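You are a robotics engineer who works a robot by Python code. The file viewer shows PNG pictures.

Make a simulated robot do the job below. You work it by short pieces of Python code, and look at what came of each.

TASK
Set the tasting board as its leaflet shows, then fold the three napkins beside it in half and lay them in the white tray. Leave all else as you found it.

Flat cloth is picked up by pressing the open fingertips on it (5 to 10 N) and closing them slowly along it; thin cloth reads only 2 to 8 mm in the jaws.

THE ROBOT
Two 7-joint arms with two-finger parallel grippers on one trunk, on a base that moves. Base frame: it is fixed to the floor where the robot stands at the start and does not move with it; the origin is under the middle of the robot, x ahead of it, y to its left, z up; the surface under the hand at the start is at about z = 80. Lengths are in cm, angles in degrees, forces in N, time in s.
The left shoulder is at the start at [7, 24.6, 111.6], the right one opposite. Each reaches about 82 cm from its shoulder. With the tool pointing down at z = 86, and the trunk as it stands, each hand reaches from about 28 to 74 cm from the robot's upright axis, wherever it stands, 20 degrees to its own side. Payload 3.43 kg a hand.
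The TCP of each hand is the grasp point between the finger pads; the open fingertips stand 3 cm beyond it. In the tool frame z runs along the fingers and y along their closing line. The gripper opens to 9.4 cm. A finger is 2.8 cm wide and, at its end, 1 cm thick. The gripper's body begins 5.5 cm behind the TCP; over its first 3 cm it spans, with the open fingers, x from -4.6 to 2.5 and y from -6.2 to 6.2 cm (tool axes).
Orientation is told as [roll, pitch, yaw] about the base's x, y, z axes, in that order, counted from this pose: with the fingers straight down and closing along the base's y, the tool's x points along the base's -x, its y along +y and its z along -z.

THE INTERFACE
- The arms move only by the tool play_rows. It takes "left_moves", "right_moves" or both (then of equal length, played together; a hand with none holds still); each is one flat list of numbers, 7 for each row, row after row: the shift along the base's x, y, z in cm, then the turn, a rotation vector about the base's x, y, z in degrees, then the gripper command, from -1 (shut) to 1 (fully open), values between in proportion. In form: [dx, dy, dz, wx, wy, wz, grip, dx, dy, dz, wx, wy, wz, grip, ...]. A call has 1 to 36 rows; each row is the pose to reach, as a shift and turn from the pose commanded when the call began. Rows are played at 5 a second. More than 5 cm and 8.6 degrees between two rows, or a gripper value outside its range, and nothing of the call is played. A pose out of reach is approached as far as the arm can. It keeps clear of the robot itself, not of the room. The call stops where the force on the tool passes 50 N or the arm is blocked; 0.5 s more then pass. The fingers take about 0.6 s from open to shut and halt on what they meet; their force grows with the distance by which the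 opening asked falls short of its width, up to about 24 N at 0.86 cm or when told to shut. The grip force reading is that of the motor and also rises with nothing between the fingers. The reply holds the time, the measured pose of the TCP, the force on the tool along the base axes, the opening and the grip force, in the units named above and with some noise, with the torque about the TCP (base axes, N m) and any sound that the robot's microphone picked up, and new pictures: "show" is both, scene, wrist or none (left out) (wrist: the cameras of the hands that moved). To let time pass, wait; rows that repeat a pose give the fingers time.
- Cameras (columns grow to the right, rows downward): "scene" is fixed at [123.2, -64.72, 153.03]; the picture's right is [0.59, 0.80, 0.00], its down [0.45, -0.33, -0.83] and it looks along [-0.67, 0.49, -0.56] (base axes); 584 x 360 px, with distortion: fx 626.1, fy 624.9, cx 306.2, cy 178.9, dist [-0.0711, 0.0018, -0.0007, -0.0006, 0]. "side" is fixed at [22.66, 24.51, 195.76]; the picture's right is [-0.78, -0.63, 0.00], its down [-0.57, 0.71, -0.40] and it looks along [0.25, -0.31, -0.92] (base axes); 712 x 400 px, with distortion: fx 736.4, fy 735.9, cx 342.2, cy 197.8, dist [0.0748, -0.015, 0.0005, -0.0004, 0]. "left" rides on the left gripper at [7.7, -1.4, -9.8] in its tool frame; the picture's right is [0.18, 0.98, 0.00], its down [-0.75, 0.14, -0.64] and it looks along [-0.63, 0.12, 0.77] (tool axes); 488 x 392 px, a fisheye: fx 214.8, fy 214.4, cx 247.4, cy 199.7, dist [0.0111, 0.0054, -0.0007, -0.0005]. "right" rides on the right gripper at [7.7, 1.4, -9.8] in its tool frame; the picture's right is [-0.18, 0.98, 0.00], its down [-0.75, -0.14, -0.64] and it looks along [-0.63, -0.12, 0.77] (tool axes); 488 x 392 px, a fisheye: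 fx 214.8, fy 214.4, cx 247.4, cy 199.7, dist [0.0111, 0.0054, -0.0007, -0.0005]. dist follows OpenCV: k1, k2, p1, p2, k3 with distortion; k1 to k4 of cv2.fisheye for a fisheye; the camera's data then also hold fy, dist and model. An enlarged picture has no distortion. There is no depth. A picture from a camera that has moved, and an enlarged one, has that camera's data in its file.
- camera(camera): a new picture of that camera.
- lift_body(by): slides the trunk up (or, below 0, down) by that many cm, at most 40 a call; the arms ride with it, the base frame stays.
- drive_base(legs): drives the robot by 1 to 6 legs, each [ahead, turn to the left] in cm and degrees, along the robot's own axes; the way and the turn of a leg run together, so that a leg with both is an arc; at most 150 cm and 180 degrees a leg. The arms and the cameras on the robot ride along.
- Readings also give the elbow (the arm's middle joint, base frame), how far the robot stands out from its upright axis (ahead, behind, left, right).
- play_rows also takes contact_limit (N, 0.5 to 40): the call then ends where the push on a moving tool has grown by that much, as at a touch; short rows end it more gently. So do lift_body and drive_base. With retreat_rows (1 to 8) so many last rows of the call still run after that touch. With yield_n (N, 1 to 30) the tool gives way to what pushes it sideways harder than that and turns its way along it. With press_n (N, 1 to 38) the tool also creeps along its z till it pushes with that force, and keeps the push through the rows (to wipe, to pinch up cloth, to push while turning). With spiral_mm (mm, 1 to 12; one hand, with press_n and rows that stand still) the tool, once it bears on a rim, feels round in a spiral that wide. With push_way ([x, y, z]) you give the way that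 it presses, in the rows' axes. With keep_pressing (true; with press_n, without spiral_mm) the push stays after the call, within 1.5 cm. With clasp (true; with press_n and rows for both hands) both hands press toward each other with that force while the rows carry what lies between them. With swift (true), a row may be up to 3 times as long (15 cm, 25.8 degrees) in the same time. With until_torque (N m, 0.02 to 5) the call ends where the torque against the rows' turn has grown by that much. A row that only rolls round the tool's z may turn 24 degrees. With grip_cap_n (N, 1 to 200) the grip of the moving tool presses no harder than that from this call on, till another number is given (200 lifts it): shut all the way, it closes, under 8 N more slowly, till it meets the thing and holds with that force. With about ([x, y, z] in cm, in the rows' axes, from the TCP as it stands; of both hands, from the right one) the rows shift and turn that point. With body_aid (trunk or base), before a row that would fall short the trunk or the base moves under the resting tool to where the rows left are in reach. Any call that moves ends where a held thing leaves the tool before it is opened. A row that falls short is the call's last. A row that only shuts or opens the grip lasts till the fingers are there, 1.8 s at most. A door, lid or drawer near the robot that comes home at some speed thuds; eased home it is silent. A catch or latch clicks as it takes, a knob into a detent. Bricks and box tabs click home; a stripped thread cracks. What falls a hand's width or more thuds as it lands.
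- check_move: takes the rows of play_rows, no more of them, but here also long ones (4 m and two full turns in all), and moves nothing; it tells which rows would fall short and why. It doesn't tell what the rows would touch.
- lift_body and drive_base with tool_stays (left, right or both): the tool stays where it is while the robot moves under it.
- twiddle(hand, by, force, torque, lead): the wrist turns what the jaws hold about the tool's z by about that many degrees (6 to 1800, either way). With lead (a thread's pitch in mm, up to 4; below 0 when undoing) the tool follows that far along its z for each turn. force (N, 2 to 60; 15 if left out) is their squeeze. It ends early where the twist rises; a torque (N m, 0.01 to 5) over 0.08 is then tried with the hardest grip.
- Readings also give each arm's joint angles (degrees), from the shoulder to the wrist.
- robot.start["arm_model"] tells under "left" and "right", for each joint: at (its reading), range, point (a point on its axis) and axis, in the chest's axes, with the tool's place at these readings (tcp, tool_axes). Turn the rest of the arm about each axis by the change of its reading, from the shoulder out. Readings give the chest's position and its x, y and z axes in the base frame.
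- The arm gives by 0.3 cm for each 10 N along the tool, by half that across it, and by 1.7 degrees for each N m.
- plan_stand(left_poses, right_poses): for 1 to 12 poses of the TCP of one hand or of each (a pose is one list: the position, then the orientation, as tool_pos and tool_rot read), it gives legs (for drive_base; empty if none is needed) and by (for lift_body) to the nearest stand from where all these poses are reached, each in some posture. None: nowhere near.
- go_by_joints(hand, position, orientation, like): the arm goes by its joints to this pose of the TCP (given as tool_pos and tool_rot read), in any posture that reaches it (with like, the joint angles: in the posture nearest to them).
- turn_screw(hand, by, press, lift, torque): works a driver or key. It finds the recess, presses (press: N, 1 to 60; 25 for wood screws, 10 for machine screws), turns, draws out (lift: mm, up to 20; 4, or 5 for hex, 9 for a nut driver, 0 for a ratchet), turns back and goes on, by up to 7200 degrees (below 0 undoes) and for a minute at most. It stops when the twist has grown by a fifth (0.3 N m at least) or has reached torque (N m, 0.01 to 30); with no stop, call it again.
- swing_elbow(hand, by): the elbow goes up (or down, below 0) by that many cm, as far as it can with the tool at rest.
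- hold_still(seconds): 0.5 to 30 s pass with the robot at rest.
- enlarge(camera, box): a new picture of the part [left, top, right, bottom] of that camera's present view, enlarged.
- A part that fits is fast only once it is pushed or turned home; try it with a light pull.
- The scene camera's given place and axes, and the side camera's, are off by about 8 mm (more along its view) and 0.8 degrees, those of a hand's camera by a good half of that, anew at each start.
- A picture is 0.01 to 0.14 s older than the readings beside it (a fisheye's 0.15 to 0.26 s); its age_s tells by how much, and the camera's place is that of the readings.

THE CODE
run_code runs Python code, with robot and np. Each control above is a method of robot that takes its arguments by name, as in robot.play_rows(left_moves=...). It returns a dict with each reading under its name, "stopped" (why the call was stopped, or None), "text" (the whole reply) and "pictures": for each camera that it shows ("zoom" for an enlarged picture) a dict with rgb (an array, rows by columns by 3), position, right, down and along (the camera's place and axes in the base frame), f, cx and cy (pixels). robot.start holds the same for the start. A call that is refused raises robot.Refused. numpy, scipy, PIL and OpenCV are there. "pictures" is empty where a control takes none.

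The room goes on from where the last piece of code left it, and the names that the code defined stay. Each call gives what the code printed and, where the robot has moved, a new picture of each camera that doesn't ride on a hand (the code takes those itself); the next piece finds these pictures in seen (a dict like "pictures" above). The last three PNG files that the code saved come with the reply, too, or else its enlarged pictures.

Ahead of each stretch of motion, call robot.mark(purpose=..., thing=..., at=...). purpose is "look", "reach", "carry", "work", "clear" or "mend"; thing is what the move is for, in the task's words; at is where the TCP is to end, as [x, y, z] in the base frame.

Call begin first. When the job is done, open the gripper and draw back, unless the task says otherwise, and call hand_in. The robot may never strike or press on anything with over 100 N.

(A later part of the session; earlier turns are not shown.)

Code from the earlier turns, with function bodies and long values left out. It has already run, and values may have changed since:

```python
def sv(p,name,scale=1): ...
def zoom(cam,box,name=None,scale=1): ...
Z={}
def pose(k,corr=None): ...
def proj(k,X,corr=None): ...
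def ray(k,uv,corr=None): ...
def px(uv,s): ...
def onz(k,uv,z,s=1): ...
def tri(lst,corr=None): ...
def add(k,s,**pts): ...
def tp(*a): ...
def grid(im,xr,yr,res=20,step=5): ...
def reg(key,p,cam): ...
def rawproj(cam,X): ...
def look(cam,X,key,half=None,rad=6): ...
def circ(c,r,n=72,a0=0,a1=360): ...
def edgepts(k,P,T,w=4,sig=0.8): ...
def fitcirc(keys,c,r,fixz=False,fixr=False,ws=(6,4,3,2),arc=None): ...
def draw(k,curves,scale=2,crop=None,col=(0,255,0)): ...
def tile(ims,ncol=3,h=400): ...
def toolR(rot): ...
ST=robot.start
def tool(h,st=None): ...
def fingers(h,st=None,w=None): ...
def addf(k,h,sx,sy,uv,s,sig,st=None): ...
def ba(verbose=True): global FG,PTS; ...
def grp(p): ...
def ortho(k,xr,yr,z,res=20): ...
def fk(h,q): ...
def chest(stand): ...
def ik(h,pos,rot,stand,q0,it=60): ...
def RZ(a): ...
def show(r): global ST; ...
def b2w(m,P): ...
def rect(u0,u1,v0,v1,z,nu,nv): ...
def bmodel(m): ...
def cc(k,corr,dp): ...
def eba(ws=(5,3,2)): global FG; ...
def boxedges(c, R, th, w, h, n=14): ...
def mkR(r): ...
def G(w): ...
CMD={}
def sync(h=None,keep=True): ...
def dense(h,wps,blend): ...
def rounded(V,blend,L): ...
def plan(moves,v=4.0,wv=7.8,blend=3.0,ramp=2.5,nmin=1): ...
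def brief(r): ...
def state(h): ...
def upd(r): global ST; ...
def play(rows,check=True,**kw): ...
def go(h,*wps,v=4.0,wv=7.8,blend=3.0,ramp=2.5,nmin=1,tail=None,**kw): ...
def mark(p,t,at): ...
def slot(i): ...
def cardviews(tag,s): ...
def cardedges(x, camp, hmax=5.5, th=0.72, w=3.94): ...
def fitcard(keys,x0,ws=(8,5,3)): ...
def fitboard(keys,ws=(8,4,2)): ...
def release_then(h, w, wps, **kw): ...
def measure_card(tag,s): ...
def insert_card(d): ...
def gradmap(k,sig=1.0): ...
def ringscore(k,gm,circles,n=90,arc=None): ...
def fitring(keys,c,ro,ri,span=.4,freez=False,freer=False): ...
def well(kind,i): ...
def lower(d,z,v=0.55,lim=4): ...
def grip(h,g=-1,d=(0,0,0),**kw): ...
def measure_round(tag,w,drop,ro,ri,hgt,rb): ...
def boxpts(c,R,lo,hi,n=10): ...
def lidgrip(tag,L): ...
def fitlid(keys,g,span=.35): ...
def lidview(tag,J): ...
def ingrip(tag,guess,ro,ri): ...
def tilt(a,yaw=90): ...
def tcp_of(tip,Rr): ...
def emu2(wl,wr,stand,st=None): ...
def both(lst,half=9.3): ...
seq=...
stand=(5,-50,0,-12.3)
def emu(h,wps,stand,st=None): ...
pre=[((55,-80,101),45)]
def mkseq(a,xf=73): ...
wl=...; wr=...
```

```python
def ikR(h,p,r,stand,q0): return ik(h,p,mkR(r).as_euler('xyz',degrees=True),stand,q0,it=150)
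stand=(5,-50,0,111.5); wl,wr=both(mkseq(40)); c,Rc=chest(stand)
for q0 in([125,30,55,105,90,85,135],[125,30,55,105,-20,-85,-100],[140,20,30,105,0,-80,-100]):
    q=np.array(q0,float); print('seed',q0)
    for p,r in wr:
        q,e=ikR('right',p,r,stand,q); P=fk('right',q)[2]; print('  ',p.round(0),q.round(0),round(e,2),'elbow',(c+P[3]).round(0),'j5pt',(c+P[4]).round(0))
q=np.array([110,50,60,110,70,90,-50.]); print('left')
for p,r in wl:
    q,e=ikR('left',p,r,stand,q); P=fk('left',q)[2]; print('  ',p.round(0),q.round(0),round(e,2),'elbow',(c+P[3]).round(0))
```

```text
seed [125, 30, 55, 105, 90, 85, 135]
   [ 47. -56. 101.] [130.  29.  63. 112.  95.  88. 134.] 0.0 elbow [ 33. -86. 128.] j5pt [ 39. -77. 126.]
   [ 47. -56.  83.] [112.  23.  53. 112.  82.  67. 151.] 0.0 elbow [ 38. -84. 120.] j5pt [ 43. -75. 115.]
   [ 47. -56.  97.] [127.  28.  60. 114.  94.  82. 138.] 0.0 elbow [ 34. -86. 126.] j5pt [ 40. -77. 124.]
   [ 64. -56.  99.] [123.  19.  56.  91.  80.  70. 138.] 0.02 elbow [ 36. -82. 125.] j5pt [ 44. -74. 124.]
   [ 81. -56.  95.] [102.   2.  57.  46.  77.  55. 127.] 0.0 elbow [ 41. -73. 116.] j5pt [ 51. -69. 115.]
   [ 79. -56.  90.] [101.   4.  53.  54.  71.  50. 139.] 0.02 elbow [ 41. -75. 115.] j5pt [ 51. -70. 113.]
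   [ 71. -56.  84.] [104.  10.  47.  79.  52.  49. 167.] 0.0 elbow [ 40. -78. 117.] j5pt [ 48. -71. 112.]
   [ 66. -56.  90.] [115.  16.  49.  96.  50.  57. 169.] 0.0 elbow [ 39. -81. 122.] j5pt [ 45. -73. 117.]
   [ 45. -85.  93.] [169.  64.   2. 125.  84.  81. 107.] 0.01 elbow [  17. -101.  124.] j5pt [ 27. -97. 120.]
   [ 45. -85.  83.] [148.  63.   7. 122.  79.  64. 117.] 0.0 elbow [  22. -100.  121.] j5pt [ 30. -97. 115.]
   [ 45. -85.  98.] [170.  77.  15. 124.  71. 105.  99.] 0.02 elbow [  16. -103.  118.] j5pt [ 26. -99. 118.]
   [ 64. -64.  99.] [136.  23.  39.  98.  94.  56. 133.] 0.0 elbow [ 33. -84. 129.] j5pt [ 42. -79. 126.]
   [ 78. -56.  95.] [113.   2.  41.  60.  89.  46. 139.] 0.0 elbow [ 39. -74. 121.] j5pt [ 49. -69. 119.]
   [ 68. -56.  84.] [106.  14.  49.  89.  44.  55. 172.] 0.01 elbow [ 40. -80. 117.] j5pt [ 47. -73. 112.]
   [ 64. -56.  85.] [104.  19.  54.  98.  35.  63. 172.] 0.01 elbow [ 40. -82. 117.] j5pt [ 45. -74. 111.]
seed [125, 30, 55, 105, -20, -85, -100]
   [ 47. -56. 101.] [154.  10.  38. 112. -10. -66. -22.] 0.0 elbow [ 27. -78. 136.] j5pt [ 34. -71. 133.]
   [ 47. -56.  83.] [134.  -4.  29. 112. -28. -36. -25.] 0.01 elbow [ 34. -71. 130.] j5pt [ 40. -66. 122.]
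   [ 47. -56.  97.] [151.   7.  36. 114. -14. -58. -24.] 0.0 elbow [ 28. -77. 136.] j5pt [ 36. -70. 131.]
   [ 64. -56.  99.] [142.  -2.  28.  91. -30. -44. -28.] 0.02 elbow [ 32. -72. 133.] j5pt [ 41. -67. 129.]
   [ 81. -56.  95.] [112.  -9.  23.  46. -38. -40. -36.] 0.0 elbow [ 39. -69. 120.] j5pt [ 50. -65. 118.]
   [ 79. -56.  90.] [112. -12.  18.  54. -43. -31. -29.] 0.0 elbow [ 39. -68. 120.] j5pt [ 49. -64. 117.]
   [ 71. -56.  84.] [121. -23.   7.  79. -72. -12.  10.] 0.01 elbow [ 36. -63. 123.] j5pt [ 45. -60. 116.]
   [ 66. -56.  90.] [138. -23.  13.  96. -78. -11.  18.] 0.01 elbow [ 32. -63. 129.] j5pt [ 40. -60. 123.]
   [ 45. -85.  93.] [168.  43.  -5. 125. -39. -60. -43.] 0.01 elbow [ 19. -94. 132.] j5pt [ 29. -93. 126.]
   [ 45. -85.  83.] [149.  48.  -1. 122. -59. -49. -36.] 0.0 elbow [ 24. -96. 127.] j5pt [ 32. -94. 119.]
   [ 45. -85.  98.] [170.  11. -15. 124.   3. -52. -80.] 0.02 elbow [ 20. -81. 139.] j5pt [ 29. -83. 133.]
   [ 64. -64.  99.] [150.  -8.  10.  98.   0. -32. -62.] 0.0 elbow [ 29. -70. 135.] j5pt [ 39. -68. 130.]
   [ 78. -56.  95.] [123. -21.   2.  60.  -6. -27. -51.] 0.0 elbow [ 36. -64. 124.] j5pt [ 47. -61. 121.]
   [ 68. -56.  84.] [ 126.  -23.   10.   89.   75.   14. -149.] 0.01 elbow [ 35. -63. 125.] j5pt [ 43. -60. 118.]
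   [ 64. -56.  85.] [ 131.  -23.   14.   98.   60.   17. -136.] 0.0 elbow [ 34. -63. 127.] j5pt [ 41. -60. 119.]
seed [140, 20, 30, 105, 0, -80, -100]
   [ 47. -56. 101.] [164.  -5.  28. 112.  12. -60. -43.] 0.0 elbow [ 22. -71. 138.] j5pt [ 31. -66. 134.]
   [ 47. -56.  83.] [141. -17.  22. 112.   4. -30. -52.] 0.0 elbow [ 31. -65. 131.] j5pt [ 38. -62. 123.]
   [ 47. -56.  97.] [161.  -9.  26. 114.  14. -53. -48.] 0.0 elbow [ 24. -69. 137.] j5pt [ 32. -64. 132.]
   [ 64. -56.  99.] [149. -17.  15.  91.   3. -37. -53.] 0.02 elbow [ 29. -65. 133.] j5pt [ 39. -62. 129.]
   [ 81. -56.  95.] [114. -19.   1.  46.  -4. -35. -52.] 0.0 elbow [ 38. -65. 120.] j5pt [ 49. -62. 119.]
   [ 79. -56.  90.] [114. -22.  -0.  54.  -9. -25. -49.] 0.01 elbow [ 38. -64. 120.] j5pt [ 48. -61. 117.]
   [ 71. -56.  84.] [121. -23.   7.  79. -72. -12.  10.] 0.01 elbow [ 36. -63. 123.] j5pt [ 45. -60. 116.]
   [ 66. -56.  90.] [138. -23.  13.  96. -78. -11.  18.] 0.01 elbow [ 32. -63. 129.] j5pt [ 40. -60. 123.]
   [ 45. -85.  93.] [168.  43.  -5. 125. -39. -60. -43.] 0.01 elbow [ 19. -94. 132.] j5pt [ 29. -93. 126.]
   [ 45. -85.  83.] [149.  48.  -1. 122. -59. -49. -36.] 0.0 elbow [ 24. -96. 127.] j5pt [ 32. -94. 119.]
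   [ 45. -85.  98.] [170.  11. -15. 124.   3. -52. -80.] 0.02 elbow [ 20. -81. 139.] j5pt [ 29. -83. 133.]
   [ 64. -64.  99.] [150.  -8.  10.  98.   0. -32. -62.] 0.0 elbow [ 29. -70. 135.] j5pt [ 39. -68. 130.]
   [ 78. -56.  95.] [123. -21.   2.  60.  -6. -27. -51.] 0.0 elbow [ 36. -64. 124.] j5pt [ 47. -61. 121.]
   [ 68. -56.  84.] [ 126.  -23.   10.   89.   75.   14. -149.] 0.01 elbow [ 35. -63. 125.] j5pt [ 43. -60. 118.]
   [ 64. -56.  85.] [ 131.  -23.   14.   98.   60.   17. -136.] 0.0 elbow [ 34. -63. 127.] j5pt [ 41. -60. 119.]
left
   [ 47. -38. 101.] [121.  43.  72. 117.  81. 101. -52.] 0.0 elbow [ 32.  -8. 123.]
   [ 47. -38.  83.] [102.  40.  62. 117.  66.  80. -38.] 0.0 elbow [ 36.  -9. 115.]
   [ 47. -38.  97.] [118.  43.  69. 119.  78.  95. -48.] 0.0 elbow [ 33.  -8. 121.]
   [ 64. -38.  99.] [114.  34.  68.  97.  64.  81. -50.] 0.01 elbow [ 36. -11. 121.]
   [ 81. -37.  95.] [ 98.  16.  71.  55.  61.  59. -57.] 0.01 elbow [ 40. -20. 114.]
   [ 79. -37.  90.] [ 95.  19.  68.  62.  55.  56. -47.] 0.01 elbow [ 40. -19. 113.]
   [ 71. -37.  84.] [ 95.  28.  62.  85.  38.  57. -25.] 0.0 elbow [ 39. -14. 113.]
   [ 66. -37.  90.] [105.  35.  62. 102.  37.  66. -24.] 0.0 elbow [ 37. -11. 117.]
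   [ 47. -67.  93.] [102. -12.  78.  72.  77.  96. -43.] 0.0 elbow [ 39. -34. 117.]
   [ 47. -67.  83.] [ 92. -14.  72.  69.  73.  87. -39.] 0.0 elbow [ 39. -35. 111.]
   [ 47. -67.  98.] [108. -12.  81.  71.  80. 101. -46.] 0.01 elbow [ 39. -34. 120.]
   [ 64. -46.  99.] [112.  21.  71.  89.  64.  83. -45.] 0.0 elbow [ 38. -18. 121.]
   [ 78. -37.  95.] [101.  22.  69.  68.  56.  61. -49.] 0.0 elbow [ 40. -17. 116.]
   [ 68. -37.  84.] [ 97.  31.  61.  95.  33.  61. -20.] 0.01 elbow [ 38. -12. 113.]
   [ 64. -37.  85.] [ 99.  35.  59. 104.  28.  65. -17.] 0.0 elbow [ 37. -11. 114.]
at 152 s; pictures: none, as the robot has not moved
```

```python
for stand in[(5,-47,0,111.5),(5,-47,0,116),(5,-45,0,111.5)]:
    wl,wr=both(mkseq(32)); c,Rc=chest(stand); q=np.array([132,25,52,110,100,80,130.]); out=[]
    for p,r in wr:
        q,e=ikR('right',p,r,stand,q); out.append((int(q[6]),int(q[1]),int(q[3]),round(e,1)))
    print(stand,[tuple(map(float,o)) for o in out])
    print('   left',emu('left',[((45,-30,101),45)]+wl,(stand[0],stand[1],0,stand[3]-123.7)))
```

```text
(5, -47, 0, 111.5) [(130.0, 30.0, 115.0, 0.0), (149.0, 23.0, 114.0, 0.0), (134.0, 29.0, 116.0, 0.0), (129.0, 19.0, 89.0, 0.0), (108.0, 0.0, 34.0, 0.0), (120.0, 3.0, 46.0, 0.0), (152.0, 9.0, 76.0, 0.0), (158.0, 14.0, 93.0, 0.0), (97.0, 41.0, 122.0, 0.0), (111.0, 52.0, 119.0, 0.0), (70.0, 14.0, 121.0, 0.0), (99.0, 0.0, 94.0, 0.0), (105.0, -12.0, 53.0, 0.0), (132.0, -21.0, 86.0, 0.0), (156.0, -23.0, 95.0, 0.0)]
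   left every row is in reach
(5, -47, 0, 116) [(135.0, 29.0, 116.0, 0.0), (153.0, 20.0, 111.0, 0.0), (139.0, 27.0, 117.0, 0.0), (134.0, 18.0, 90.0, 0.0), (110.0, 0.0, 33.0, 0.0), (122.0, 2.0, 43.0, 0.0), (156.0, 7.0, 72.0, 0.0), (164.0, 12.0, 91.0, 0.0), (106.0, 57.0, 121.0, 0.0), (116.0, 63.0, 116.0, 0.0), (95.0, 37.0, 122.0, 0.0), (124.0, 18.0, 95.0, 0.0), (122.0, 0.0, 52.0, 0.0), (172.0, -16.0, 82.0, 0.0), (172.0, -23.0, 92.0, 2.5)]
   left every row is in reach
(5, -45, 0, 111.5) [(128.0, 33.0, 116.0, 0.0), (147.0, 26.0, 116.0, 0.0), (132.0, 32.0, 118.0, 0.0), (127.0, 22.0, 91.0, 0.0), (108.0, 3.0, 38.0, 0.0), (120.0, 6.0, 49.0, 0.0), (151.0, 12.0, 77.0, 0.0), (157.0, 17.0, 95.0, 0.0), (92.0, 38.0, 120.0, 0.0), (107.0, 52.0, 117.0, 0.0), (68.0, 16.0, 119.0, 0.0), (99.0, 3.0, 95.0, 0.0), (105.0, -9.0, 55.0, 0.0), (132.0, -19.0, 88.0, 0.0), (137.0, -22.0, 97.0, 0.0)]
   left left hand would fall short: row 11, 12 (row 11: the arm would meet the other arm; short by 7.7 cm and 0.0 degrees; another posture of the arm reaches the last pose; with body_aid the robot looks for a place from which the rows are in reach)
at 152 s; pictures: scene, side
```

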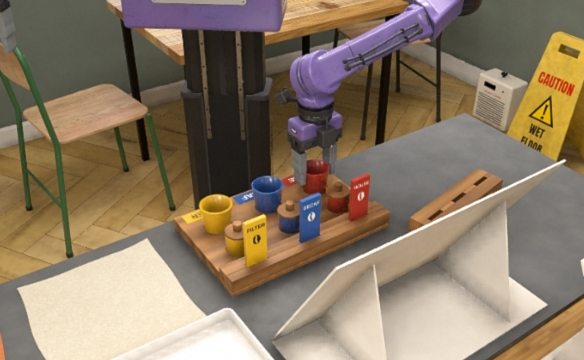

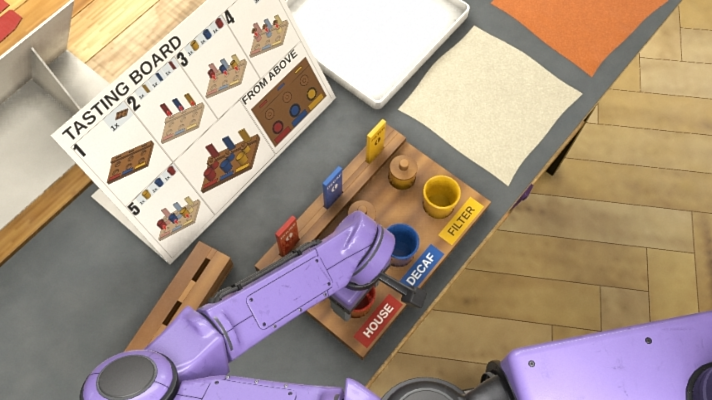

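```python
p=CMD['left'][0]; q=RZ(-39.9).apply([41,18,108.5])
mark('clear','red cup',q)
r=release_then('left',8,[((p[0],p[1],93),None),(q,40,G(5.5))],v=3.5,blend=2,ramp=2.5)
reg('s_done',zoom('scene',[165,155,400,300],'z1.png',2),'scene')
```

```text
t 154.9 stopped: None ["left joints allow a turn about the tool's z of: [100.0, -280.0]"]
left pos [42.97, -12.55, 108.5] rot [0.3, -0.3, 39.9] F [0.0, -0.2, -0.5] w 5.62 gf 0.1 q [91.6, 56.7, 95.1, 123.4, 55.1, 117.1, -72.7] chest z 123.68
at 155 s; pictures: scene, side, z1.png
```

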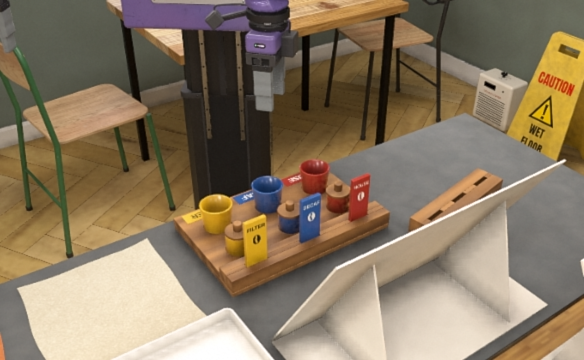

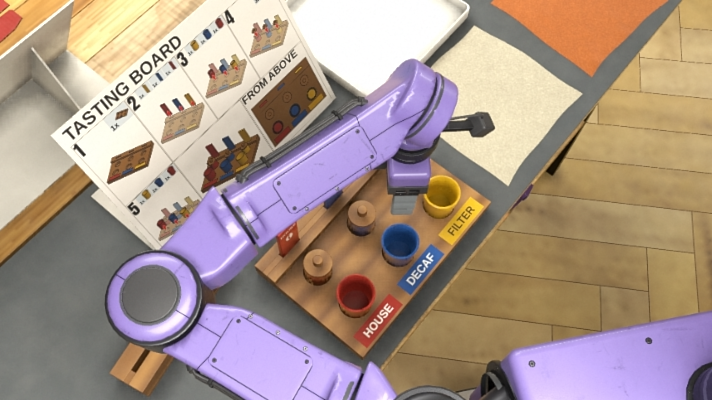

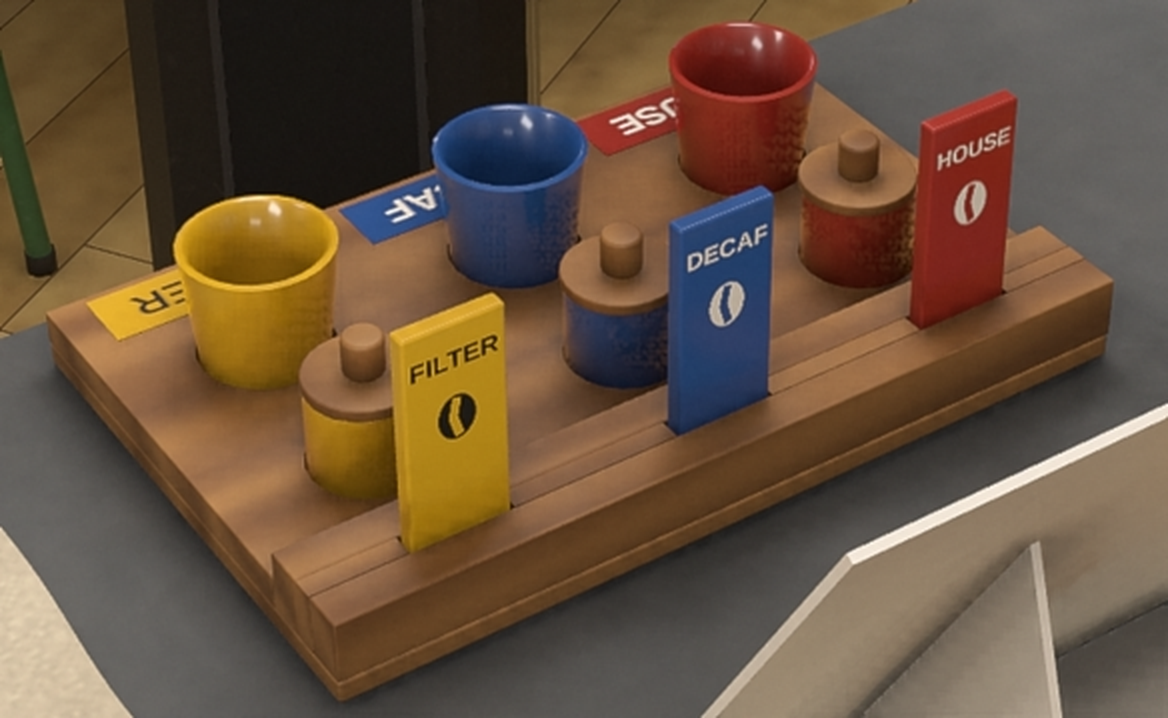

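```python
bx,by,bh=ST['robot x, y, heading']; tx,ty=4.8,-48.5
a=np.degrees(np.arctan2(ty-by,tx-bx)); d=np.hypot(tx-bx,ty-by); legs=[[0,round(a-bh,1)],[round(d,1),0],[0,round(-a,1)]]; print(legs)
mark('reach','napkins',[tx+41,ty+18,108.5])
r=robot.drive_base(legs=[[float(x) for x in l] for l in legs]); upd(r); print(r['text']); sync()
reg('r3',robot.camera(camera='right')['pictures']['right'],'right'); reg('l3',robot.camera(camera='left')['pictures']['left'],'left')
sv(tile([Z['l3']['rgb'],Z['r3']['rgb']],2,700),'z1.png')
xr=(25,100);yr=(-100,-25)
sv(tile([grid(ortho(k,xr,yr,80.25,10),xr,yr,10,5) for k in['l3','r3']],2,750),'z2.png')
```

```text
[[0, np.float64(-44.3)], [np.float64(48.8), 0], [0, np.float64(84.2)]]
clock: 163.7
left_tool_pos: [45.92, -31.84, 108.56]
left_tool_rot: [0.3, -0.2, 79.4]
left_ft_force: [-0.4, -0.5, 0.1]
left_torque: [0.07, -0.05, -0.02]
left_grip_width: 5.62
left_grasp_force: 0.1
left_joint angles: [91.6, 56.8, 95.0, 123.4, 55.3, 116.9, -72.6]
left_elbow: [30.3, -2.3, 124.5]
right_tool_pos: [43.93, -82.72, 115.71]
right_tool_rot: [0.0, 0.0, -0.2]
right_ft_force: [0.3, 0.2, -0.1]
right_torque: [-0.04, 0.03, 0.01]
right_grip_width: 9.4
right_grasp_force: 0.0
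right_joint angles: [170.0, -17.8, -23.6, 123.3, 42.5, -66.6, -17.4]
right_elbow: [19.3, -66.4, 150.8]
trunk travel left (down, up): [-81.7, 2.3]
robot x, y, heading: [4.87, -49.6, -0.3]
stands out: [47.0, 27.0, 54.0, 39.0]
chest position: [4.82, -49.52, 123.72]
chest axes: [[1.0, -0.0037, -0.0001], [0.0037, 1.0, 0.0004], [0.0001, -0.0004, 1.0]]
at 164 s; pictures: scene, side, z1.png, z2.png
```

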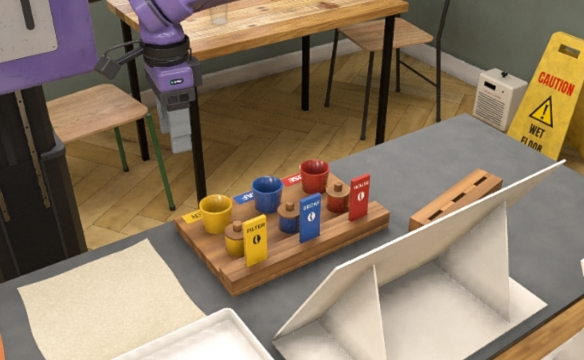

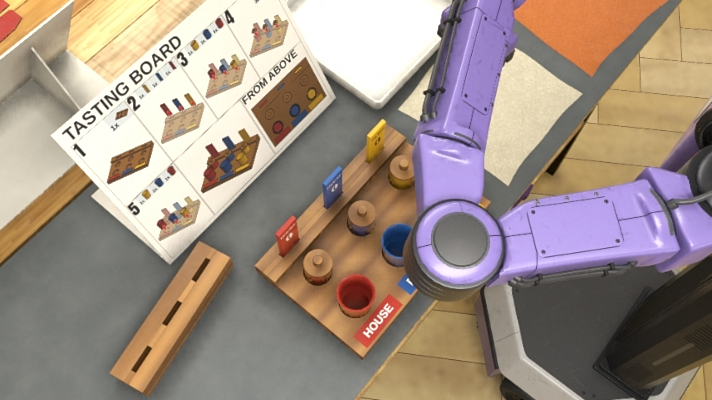

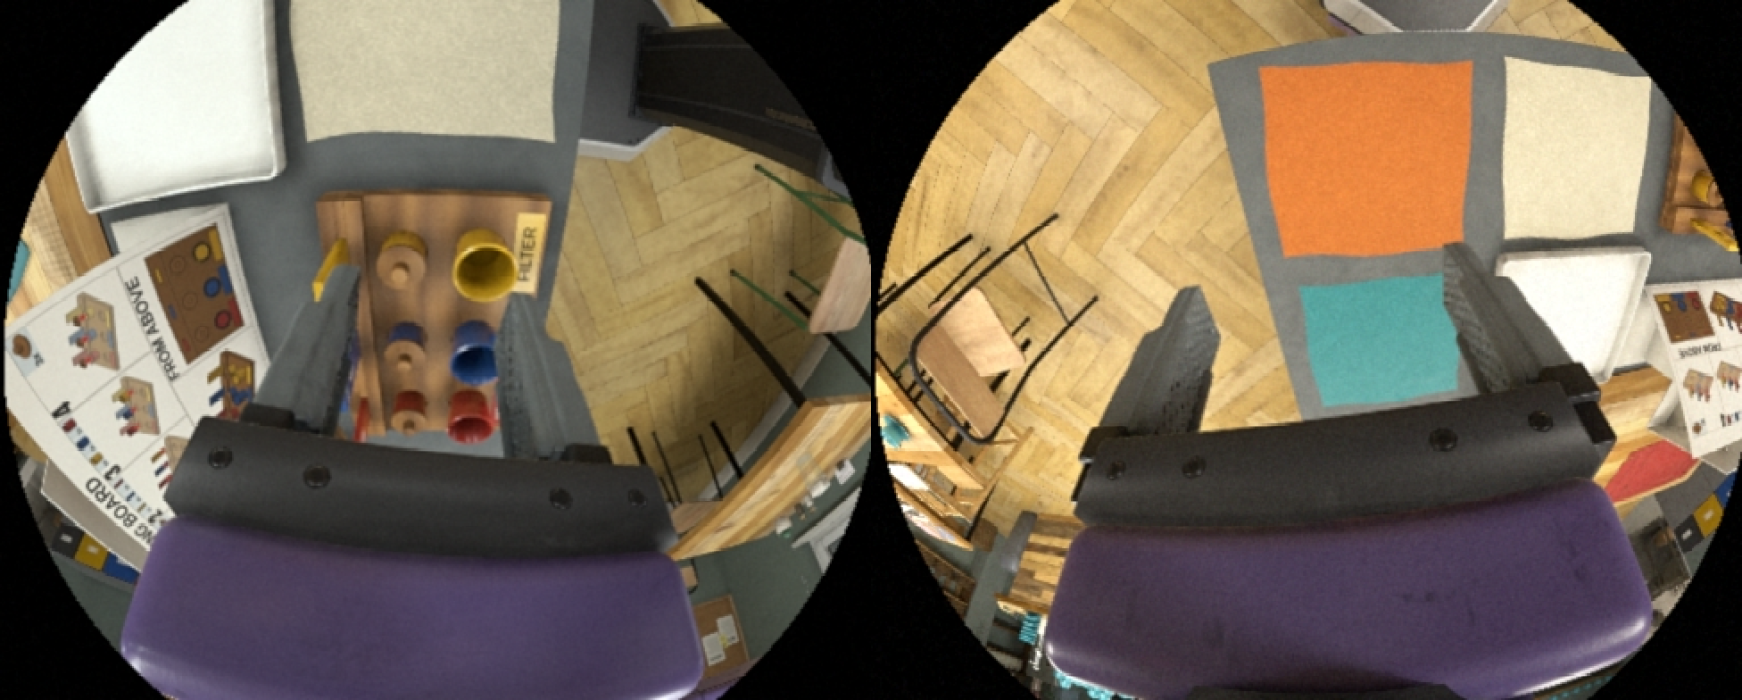

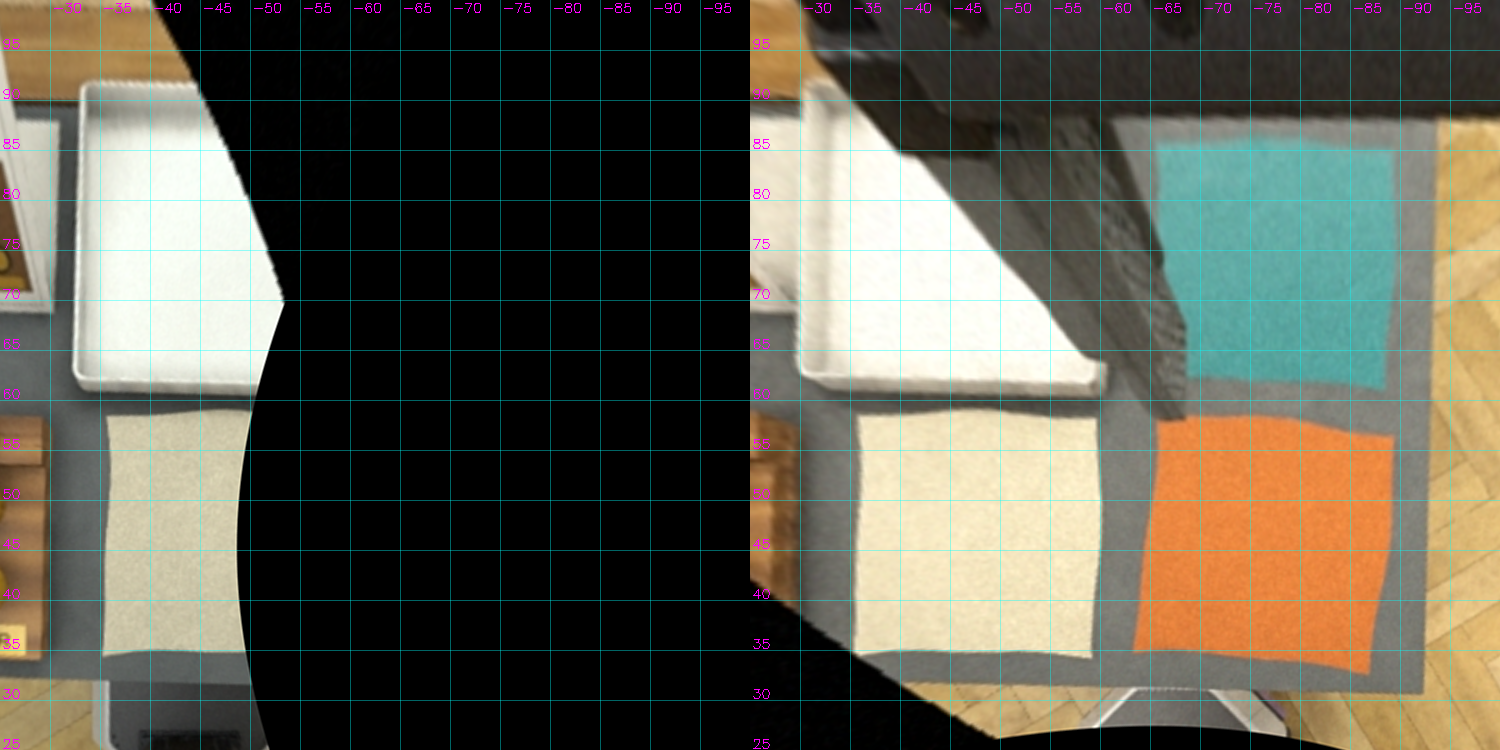

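```python
mark('reach','cream napkin',[46.6,-56.9,83.3])
r=robot.go_by_joints(hand='right',position=[46.6,-57.5,108.5],orientation=[0,0,89.5],like=[130,32,62,112,92,86,135]); upd(r); brief(r); sync(); state('right'); print(ST['right_elbow'])
```

```text
t 167.2 stopped: None []
right pos [46.6, -57.53, 108.47] rot [0.1, -0.1, 89.4] F [-0.1, -0.2, 0.6] w 9.4 gf 0.1 q [126.8, 30.2, 58.9, 114.7, 92.5, 81.8, 137.9] chest z 123.69
[33.6, -86.6, 138.2]
at 167 s; pictures: scene, side
```

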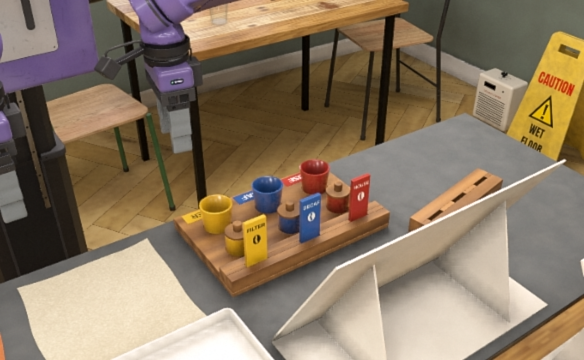

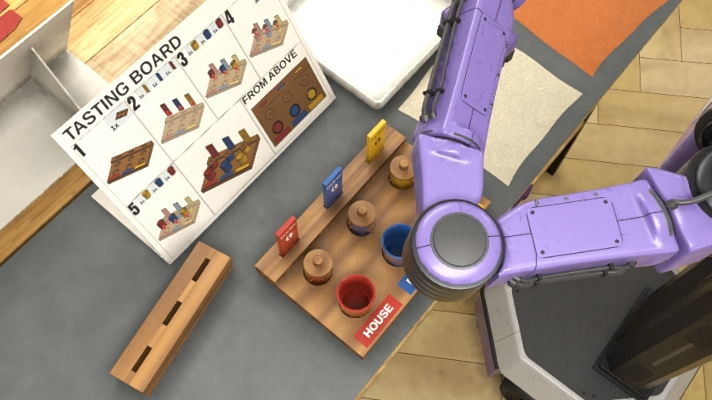

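```python
r=robot.lift_body(by=-12); upd(r); brief(r); sync()
def go2(wl,wr,v=4.0,wv=7.8,blend=3.0,ramp=2.5,nmin=1,**kw):
    return play(plan({'left':wl,'right':wr},v,wv,blend,ramp,nmin),**kw)
def pair(c,a,yw,g=None,half=9.3):
    Rr=tilt(a,yw); return [(tcp_of(np.array(c,float)+RZ(yw-90).apply([0,s*half,0]),Rr),Rr,g) for s in(1,-1)]
def path2(lst,**kw):
    P=[pair(*x) for x in lst]; return [p[0] for p in P],[p[1] for p in P]
C1=np.array([46.68,-47.6]); y1=89.3
mark('reach','cream napkin',[46.8,-38.3,83.3])
r=go2(*path2([((*C1,87),0,y1,G(5.5)),((*C1,80.75),0,y1)]),v=3,blend=3,ramp=3,grip_cap_n=200)
def napviews(tag,c):
    ims=[]
    for h in('left','right'):
        k=h[0]+tag; reg(k,robot.camera(camera=h)['pictures'][h],h); ims.append(Z[k]['rgb'])
    sv(tile(ims,2,640),'z1.png')
    look('scene',c,'s'+tag,half=np.array([125,77])); sv(Z['s'+tag],'z2.png',1.8)
napviews('n1',(46,-47,82))
```

```text
t 169.1 stopped: None []
t 171.3 stopped: None ["left joints allow a turn about the tool's z of: [130.0, -280.0]", "right joints allow a turn about the tool's z of: [20.0, -320.0]"]
left pos [46.69, -38.33, 83.69] rot [0.2, -0.3, 89.3] F [0.2, -0.1, -0.1] w 5.62 gf 0.0 q [75.7, 43.1, 89.8, 115.6, 43.8, 103.8, -49.9] chest z 111.73
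right pos [46.61, -56.83, 83.66] rot [0.1, 0.1, 89.5] F [0.3, -0.2, 1.2] w 5.62 gf 0.1 q [111.9, 24.3, 52.4, 111.9, 81.9, 67.5, 149.7] chest z 111.73
at 171 s; pictures: scene, side, z1.png, z2.png
```

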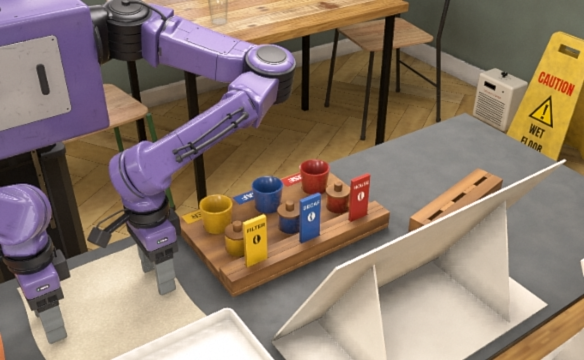

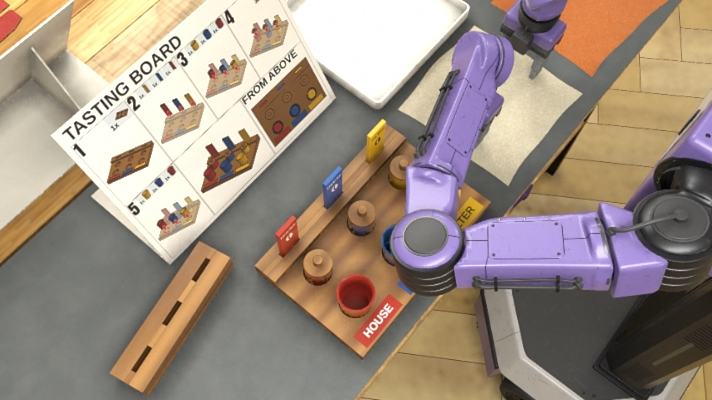

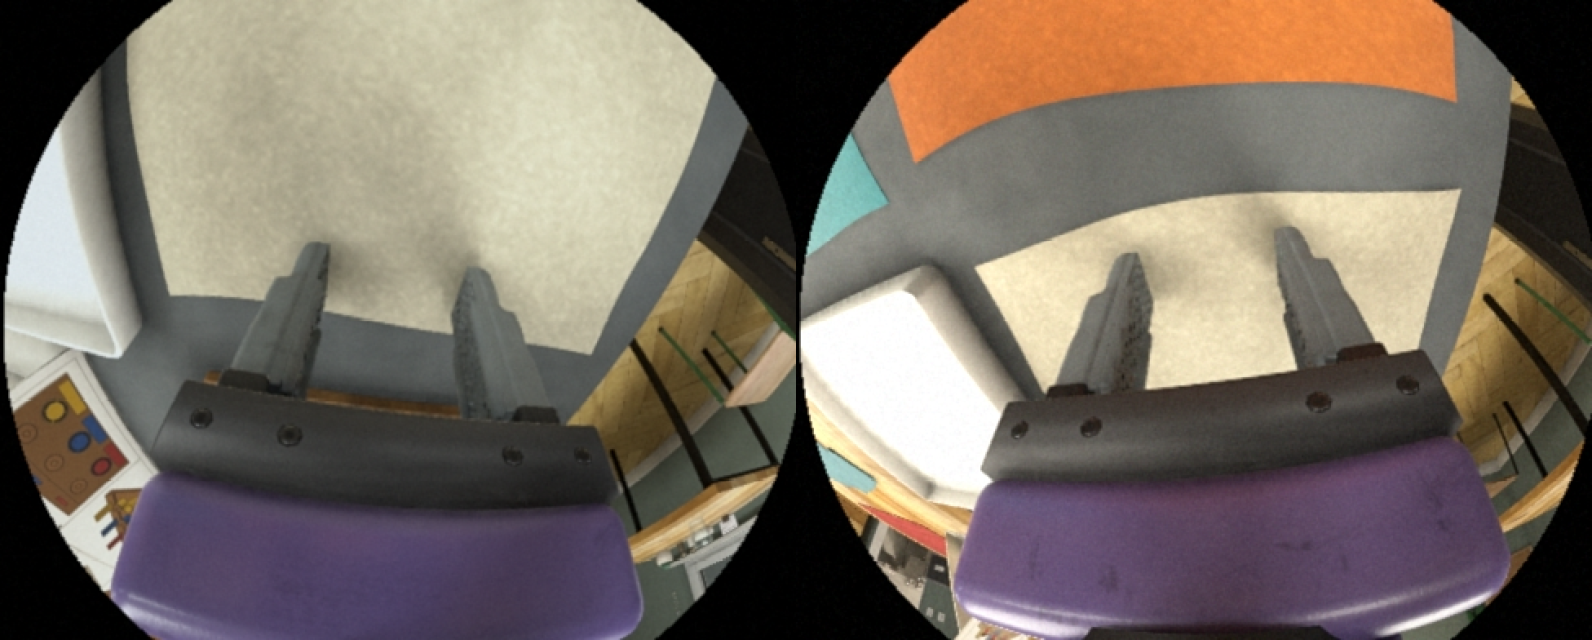

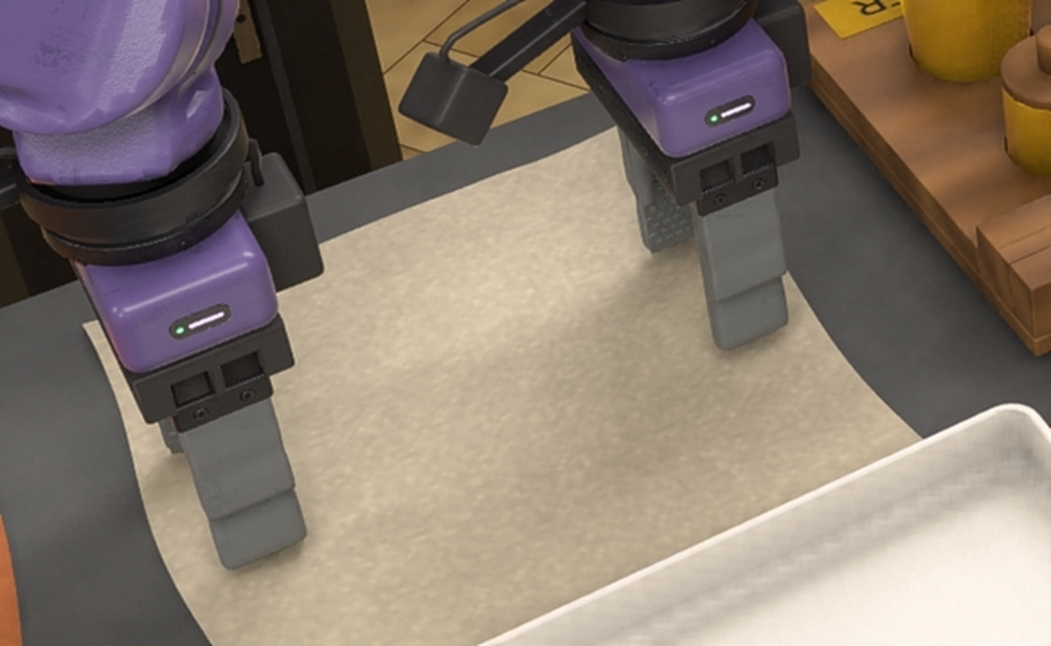

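```python
def pinch(hs=('left','right'),w0=5.5,N=7,n0=5,n1=10):
    X=np.zeros((n0+n1,7)); X[:n0,6]=G(w0); X[n0:,6]=np.linspace(G(w0),-1,n1+1)[1:]
    return play({h:X.copy() for h in hs},check=False,press_n=N)
mark('work','cream napkin',[46.8,-38.3,83.3])
r=pinch(); napviews('n2',(46,-47,82))
```

```text
t 181.3 stopped: None ["left joints allow a turn about the tool's z of: [130.0, -280.0]", "right joints allow a turn about the tool's z of: [20.0, -320.0]"]
left pos [46.61, -38.32, 83.11] rot [0.0, 0.3, 89.3] F [-1.7, -1.5, 7.5] w 0.64 gf 3.7 q [74.9, 43.3, 89.5, 115.5, 43.7, 102.2, -49.4] chest z 111.73
right pos [46.44, -56.85, 83.14] rot [-0.4, -0.2, 89.5] F [-0.3, 0.2, 6.8] w 0.64 gf 2.7 q [111.2, 24.3, 52.2, 112.1, 80.7, 66.6, 150.8] chest z 111.73
at 181 s; pictures: scene, side, z1.png, z2.png
```

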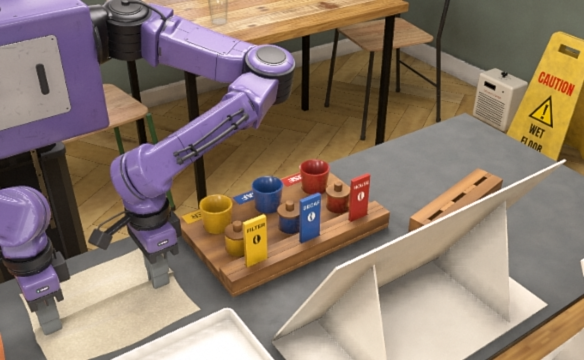

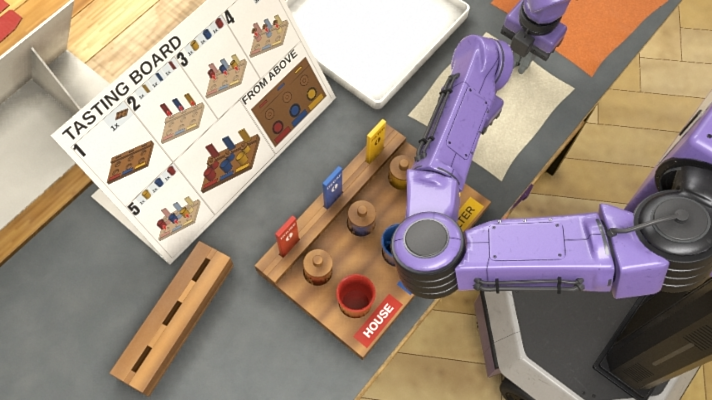

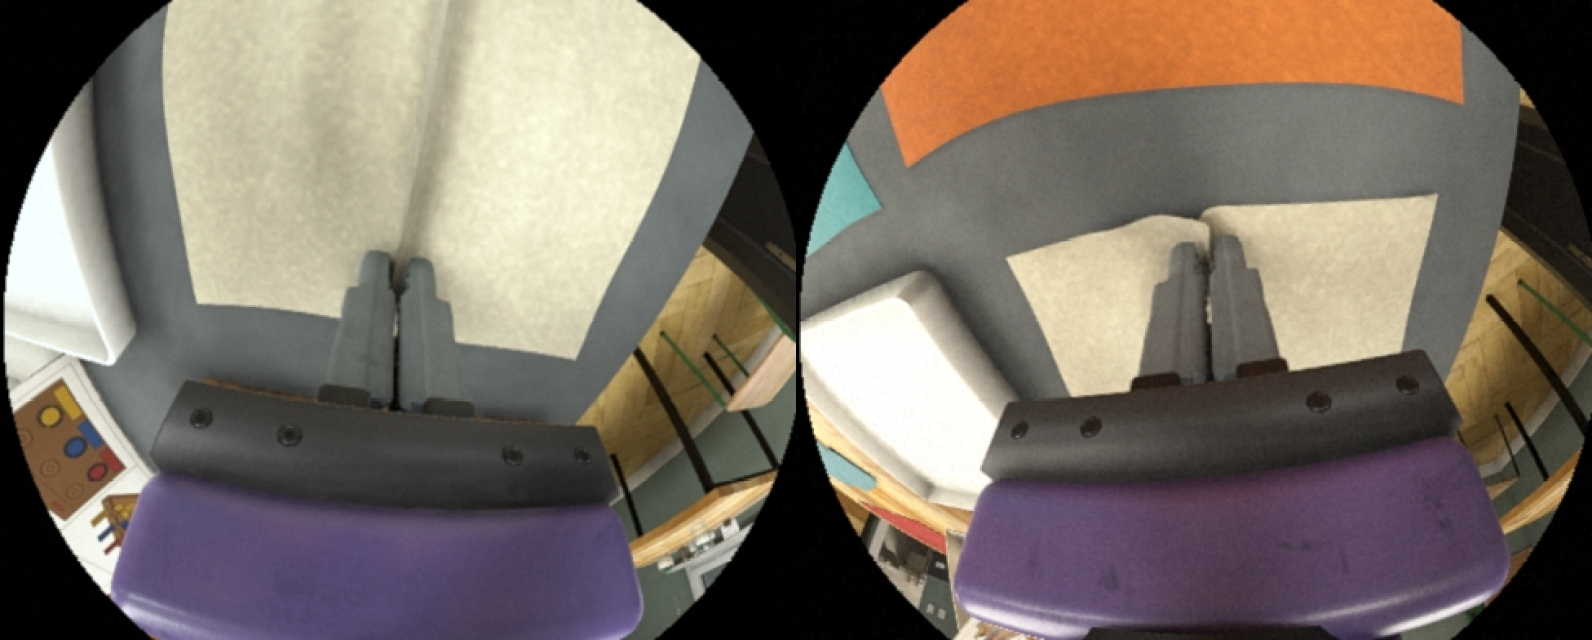

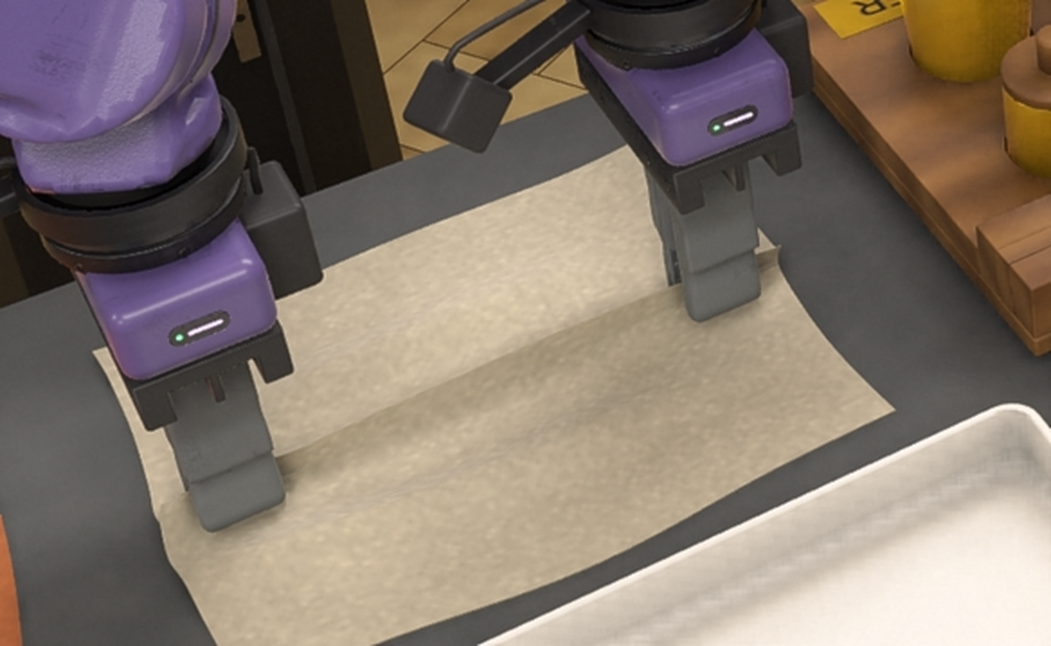

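```python
xr=(30,65);yr=(-65,-30)
sv(tile([grid(ortho(k,xr,yr,80.25,16),xr,yr,16,2) for k in['ln2','rn2','sn2']],3,560),'z3.png')
mark('work','cream napkin',[47.5,-38.3,98])
pl=CMD['left'][0]; pr=CMD['right'][0]
r=go2([(pl+[0,0,8],y1),(pl+[1,0,14.5],y1)],[(pr+[0,0,8],y1),(pr+[1.1,0,14.5],y1)],v=1.6,ramp=3)
napviews('n3',(47,-47,88))
```

```text
t 184.3 stopped: None ["left joints allow a turn about the tool's z of: [120.0, -260.0]", "right joints allow a turn about the tool's z of: [40.0, -300.0]"]
left pos [47.74, -38.3, 97.32] rot [0.1, -0.4, 89.3] F [0.1, -0.3, -0.6] w 0.2 gf 23.9 q [91.9, 42.7, 95.7, 115.2, 54.3, 118.4, -57.7] chest z 111.69
right pos [47.62, -56.86, 97.41] rot [0.3, -0.1, 89.0] F [-0.1, 0.0, -0.1] w 0.21 gf 23.5 q [126.0, 29.0, 60.6, 111.5, 92.7, 84.1, 136.2] chest z 111.69
at 185 s; pictures: scene, side, z3.png, z1.png, z2.png
```

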